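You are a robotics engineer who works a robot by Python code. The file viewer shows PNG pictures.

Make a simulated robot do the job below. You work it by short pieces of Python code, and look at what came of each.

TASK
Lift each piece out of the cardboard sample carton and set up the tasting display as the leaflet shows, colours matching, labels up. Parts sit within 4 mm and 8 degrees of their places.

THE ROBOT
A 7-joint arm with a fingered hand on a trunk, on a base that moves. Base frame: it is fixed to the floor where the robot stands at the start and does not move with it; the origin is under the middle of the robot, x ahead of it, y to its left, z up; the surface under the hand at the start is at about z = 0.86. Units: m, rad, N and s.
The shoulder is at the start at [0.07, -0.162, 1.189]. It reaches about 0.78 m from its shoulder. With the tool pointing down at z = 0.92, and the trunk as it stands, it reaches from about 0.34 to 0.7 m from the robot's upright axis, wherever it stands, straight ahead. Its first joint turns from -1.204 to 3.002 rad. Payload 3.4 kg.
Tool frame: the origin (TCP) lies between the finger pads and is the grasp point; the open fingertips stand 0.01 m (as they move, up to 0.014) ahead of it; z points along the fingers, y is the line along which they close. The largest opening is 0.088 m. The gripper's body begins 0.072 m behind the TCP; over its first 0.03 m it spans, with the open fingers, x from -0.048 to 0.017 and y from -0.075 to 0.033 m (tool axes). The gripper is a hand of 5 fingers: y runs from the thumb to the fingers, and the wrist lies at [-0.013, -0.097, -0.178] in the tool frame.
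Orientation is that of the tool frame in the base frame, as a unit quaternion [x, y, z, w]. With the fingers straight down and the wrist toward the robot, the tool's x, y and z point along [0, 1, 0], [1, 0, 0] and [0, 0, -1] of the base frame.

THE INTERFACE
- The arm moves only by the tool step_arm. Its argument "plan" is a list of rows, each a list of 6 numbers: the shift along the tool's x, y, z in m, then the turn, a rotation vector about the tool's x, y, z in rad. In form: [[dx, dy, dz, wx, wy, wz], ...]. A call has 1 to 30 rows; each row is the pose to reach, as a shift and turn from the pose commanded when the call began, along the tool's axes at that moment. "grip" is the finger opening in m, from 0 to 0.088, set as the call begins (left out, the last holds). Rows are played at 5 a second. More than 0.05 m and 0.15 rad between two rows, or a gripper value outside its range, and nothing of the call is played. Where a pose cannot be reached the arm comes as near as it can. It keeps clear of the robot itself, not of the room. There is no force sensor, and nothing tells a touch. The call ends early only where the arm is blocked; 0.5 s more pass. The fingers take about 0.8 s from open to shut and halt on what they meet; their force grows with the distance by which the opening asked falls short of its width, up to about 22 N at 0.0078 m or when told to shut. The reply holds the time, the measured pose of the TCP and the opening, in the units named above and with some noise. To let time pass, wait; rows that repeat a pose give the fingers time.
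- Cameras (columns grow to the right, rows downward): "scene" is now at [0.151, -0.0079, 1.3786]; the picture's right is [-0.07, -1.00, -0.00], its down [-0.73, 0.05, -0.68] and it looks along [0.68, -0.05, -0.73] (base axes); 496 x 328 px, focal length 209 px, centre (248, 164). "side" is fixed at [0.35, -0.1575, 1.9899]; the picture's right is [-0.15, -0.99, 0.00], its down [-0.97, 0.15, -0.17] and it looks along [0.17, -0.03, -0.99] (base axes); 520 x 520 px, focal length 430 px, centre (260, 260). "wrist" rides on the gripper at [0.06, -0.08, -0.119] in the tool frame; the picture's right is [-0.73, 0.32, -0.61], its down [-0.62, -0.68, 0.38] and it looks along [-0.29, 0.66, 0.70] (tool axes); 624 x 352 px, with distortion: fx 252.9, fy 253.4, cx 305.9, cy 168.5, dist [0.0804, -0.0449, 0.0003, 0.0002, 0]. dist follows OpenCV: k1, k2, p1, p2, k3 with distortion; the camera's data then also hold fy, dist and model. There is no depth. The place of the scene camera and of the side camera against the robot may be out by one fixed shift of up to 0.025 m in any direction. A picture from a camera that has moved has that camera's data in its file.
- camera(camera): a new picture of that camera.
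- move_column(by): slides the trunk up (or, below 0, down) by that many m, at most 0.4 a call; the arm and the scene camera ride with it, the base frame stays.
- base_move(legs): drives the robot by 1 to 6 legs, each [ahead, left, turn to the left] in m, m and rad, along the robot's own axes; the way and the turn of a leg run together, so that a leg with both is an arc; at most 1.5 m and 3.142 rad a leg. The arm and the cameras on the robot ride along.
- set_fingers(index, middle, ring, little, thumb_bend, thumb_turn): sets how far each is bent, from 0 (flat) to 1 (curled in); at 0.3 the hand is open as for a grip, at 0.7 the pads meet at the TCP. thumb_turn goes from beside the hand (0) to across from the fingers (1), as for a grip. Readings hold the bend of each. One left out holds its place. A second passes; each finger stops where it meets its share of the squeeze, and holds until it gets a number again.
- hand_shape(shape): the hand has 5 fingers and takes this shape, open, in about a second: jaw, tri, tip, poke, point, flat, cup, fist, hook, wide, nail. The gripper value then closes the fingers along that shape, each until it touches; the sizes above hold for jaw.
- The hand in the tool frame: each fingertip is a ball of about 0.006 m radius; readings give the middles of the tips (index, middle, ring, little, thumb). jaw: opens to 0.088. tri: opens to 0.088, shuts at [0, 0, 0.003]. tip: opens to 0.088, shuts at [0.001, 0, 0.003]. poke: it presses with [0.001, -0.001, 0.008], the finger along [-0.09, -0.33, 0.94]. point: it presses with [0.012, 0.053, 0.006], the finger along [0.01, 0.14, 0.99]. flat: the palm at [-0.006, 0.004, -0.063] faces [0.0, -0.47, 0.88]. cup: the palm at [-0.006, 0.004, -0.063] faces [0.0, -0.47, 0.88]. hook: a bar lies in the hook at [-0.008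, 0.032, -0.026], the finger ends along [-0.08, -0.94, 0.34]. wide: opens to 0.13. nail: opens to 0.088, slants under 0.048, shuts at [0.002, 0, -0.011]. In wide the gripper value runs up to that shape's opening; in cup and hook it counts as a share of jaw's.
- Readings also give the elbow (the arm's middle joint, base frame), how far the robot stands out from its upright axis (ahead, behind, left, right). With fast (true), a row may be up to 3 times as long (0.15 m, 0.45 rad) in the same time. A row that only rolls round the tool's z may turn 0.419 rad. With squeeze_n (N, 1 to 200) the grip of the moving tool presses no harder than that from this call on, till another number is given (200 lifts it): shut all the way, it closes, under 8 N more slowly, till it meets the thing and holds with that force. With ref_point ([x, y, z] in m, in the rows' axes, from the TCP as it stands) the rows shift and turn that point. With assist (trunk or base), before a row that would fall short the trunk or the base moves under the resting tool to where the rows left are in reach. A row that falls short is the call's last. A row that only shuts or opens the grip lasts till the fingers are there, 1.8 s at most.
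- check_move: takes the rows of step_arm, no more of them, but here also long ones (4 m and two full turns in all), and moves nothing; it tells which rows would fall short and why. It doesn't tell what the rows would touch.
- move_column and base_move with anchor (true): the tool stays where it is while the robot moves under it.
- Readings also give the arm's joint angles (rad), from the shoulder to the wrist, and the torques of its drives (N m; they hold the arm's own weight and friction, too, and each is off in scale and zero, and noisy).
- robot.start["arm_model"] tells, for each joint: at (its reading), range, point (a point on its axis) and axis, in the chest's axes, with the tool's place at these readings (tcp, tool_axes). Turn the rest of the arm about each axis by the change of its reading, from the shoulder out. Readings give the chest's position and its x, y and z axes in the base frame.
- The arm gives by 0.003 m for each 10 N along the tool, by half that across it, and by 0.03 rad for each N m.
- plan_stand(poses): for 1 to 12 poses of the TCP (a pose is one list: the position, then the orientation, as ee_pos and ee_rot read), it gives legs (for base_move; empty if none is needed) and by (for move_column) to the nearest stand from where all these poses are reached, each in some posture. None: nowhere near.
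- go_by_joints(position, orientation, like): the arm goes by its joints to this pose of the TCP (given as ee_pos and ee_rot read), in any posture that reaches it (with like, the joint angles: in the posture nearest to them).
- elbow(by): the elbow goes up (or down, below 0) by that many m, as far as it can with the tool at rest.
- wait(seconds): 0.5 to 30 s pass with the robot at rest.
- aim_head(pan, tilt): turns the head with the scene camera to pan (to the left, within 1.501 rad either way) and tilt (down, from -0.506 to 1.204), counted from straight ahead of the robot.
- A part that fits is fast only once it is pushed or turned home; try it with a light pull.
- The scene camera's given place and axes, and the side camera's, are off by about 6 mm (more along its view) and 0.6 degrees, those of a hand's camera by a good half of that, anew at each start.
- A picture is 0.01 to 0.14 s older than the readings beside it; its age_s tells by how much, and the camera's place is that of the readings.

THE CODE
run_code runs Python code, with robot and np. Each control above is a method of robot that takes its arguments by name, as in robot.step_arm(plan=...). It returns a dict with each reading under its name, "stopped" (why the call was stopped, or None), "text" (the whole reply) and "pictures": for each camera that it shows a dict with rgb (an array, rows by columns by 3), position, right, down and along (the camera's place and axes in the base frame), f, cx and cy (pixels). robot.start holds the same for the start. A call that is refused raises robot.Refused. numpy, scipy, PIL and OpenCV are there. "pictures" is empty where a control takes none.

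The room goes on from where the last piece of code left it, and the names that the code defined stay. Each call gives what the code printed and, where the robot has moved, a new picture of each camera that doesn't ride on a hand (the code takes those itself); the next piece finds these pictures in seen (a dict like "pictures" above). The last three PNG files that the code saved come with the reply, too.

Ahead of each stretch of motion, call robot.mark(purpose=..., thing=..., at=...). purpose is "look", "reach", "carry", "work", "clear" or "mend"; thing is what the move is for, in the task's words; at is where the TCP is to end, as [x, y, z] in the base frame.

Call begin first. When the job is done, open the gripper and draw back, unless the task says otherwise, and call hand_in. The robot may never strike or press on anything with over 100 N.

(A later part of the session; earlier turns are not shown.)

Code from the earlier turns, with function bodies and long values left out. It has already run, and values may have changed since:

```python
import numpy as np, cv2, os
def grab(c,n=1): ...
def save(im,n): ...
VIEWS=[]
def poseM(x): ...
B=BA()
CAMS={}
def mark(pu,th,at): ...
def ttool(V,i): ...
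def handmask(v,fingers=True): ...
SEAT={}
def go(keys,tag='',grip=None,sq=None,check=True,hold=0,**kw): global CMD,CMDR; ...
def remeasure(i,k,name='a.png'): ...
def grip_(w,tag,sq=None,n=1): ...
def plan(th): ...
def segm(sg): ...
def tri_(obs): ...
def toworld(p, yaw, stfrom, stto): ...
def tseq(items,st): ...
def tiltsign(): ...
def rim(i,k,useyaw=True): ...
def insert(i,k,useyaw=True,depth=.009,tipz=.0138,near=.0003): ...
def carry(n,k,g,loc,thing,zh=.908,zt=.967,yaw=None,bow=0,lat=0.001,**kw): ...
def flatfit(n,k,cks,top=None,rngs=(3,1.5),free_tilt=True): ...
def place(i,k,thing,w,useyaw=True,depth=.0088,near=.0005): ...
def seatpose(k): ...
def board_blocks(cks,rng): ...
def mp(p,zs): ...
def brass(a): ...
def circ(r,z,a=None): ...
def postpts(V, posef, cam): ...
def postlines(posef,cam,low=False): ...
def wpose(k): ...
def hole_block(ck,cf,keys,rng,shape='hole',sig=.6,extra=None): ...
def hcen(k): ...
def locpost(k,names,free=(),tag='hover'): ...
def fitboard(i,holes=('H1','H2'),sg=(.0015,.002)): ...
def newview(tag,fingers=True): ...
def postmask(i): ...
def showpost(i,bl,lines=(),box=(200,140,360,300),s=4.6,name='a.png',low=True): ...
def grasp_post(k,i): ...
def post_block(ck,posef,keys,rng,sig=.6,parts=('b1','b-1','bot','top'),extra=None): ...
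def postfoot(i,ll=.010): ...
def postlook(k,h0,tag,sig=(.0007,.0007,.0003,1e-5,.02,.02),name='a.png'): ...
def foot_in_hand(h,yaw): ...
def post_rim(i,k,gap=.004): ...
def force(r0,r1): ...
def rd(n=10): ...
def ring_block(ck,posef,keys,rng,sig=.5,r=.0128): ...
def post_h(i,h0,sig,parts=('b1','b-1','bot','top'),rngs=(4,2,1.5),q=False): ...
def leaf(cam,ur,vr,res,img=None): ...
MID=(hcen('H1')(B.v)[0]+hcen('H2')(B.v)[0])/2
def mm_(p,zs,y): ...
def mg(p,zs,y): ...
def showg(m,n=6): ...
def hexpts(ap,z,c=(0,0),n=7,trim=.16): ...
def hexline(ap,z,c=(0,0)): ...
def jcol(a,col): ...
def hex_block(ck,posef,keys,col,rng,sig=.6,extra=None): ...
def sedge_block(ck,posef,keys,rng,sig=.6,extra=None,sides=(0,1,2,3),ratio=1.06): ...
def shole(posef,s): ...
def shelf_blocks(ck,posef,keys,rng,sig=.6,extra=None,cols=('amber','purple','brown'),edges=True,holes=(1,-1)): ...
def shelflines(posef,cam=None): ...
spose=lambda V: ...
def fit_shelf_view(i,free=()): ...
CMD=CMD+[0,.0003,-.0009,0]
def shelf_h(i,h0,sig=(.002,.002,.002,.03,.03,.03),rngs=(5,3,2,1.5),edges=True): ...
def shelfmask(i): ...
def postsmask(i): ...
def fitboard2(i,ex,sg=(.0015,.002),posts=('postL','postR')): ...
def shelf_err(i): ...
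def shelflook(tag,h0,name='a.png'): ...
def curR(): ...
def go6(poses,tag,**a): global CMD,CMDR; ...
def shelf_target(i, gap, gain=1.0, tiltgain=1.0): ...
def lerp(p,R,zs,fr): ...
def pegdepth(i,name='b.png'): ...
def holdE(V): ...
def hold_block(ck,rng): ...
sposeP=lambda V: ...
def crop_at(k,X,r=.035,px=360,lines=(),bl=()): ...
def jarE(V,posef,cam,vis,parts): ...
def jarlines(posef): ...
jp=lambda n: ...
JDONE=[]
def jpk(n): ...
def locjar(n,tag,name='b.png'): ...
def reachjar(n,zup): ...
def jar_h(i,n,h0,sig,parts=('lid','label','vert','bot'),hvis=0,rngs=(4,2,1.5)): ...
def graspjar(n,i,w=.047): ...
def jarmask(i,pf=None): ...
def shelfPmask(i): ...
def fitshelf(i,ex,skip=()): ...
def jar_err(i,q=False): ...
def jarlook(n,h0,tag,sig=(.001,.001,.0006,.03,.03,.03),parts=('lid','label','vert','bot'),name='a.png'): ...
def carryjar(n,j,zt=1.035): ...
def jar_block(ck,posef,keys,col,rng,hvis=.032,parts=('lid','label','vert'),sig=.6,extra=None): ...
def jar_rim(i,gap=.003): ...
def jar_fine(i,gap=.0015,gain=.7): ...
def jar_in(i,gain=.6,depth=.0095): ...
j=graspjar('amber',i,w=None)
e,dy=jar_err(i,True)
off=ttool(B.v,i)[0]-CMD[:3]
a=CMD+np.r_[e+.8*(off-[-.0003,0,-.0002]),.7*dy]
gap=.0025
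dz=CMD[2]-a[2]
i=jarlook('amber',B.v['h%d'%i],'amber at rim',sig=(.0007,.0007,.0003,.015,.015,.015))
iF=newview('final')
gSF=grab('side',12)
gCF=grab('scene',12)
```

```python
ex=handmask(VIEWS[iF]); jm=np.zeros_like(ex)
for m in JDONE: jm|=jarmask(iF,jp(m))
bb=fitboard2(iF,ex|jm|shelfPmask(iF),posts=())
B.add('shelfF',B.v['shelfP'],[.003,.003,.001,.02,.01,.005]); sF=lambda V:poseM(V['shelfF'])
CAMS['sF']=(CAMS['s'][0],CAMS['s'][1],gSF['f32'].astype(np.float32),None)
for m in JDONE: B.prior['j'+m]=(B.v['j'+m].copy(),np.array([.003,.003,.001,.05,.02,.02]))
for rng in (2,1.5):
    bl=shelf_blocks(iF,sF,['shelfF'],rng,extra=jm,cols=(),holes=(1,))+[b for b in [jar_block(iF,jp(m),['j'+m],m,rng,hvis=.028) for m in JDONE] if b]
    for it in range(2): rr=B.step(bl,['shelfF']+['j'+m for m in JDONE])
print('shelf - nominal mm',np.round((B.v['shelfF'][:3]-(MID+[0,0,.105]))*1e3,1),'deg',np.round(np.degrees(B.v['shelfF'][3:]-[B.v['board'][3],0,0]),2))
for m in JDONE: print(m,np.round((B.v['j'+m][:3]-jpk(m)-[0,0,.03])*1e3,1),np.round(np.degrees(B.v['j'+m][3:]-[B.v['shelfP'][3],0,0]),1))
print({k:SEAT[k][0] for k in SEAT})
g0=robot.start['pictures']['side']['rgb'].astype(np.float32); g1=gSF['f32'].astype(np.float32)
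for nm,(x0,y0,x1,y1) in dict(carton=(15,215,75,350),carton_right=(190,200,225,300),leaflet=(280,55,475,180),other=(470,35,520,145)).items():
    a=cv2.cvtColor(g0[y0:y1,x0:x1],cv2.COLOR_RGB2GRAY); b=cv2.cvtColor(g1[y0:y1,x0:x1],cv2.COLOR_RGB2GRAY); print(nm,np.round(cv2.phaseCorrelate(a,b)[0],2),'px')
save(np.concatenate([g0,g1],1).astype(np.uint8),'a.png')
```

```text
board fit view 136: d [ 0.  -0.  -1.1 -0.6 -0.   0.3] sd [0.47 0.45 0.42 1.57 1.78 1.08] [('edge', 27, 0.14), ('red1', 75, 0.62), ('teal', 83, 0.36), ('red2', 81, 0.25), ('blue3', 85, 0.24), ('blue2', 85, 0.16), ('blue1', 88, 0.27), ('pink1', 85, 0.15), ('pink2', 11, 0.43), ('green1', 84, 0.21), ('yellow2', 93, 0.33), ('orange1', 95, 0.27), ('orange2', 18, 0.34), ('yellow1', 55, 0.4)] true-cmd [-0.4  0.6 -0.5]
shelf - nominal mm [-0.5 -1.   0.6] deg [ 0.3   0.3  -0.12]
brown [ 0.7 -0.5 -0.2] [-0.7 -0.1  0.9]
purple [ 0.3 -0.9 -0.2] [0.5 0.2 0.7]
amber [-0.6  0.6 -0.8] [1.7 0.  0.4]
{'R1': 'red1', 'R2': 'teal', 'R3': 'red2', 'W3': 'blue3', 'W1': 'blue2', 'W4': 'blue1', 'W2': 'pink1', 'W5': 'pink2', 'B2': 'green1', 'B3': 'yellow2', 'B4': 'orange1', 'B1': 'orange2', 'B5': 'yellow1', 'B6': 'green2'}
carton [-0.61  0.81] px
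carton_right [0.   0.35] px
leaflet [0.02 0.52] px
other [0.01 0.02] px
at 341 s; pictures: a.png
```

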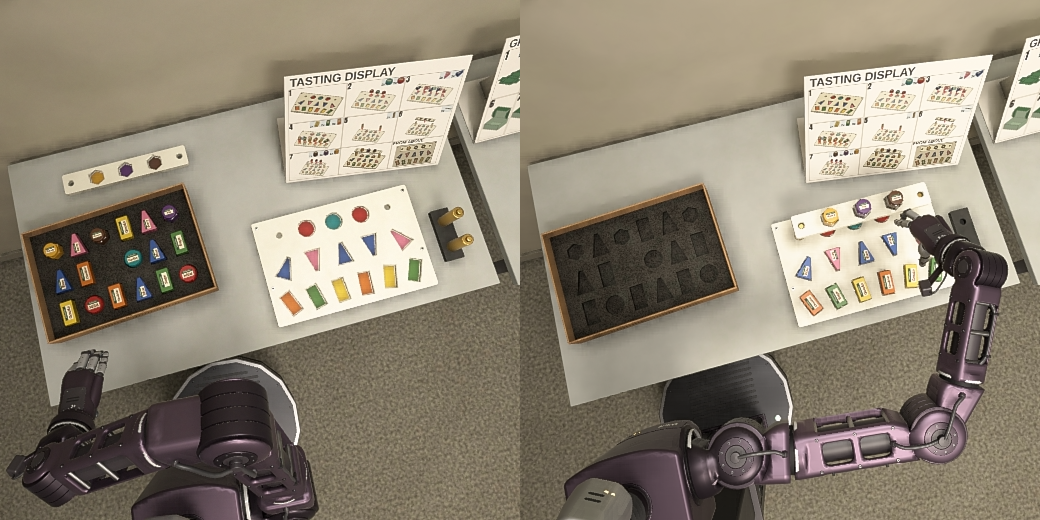

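Request:
hand_in()

```text
Handed in.
```

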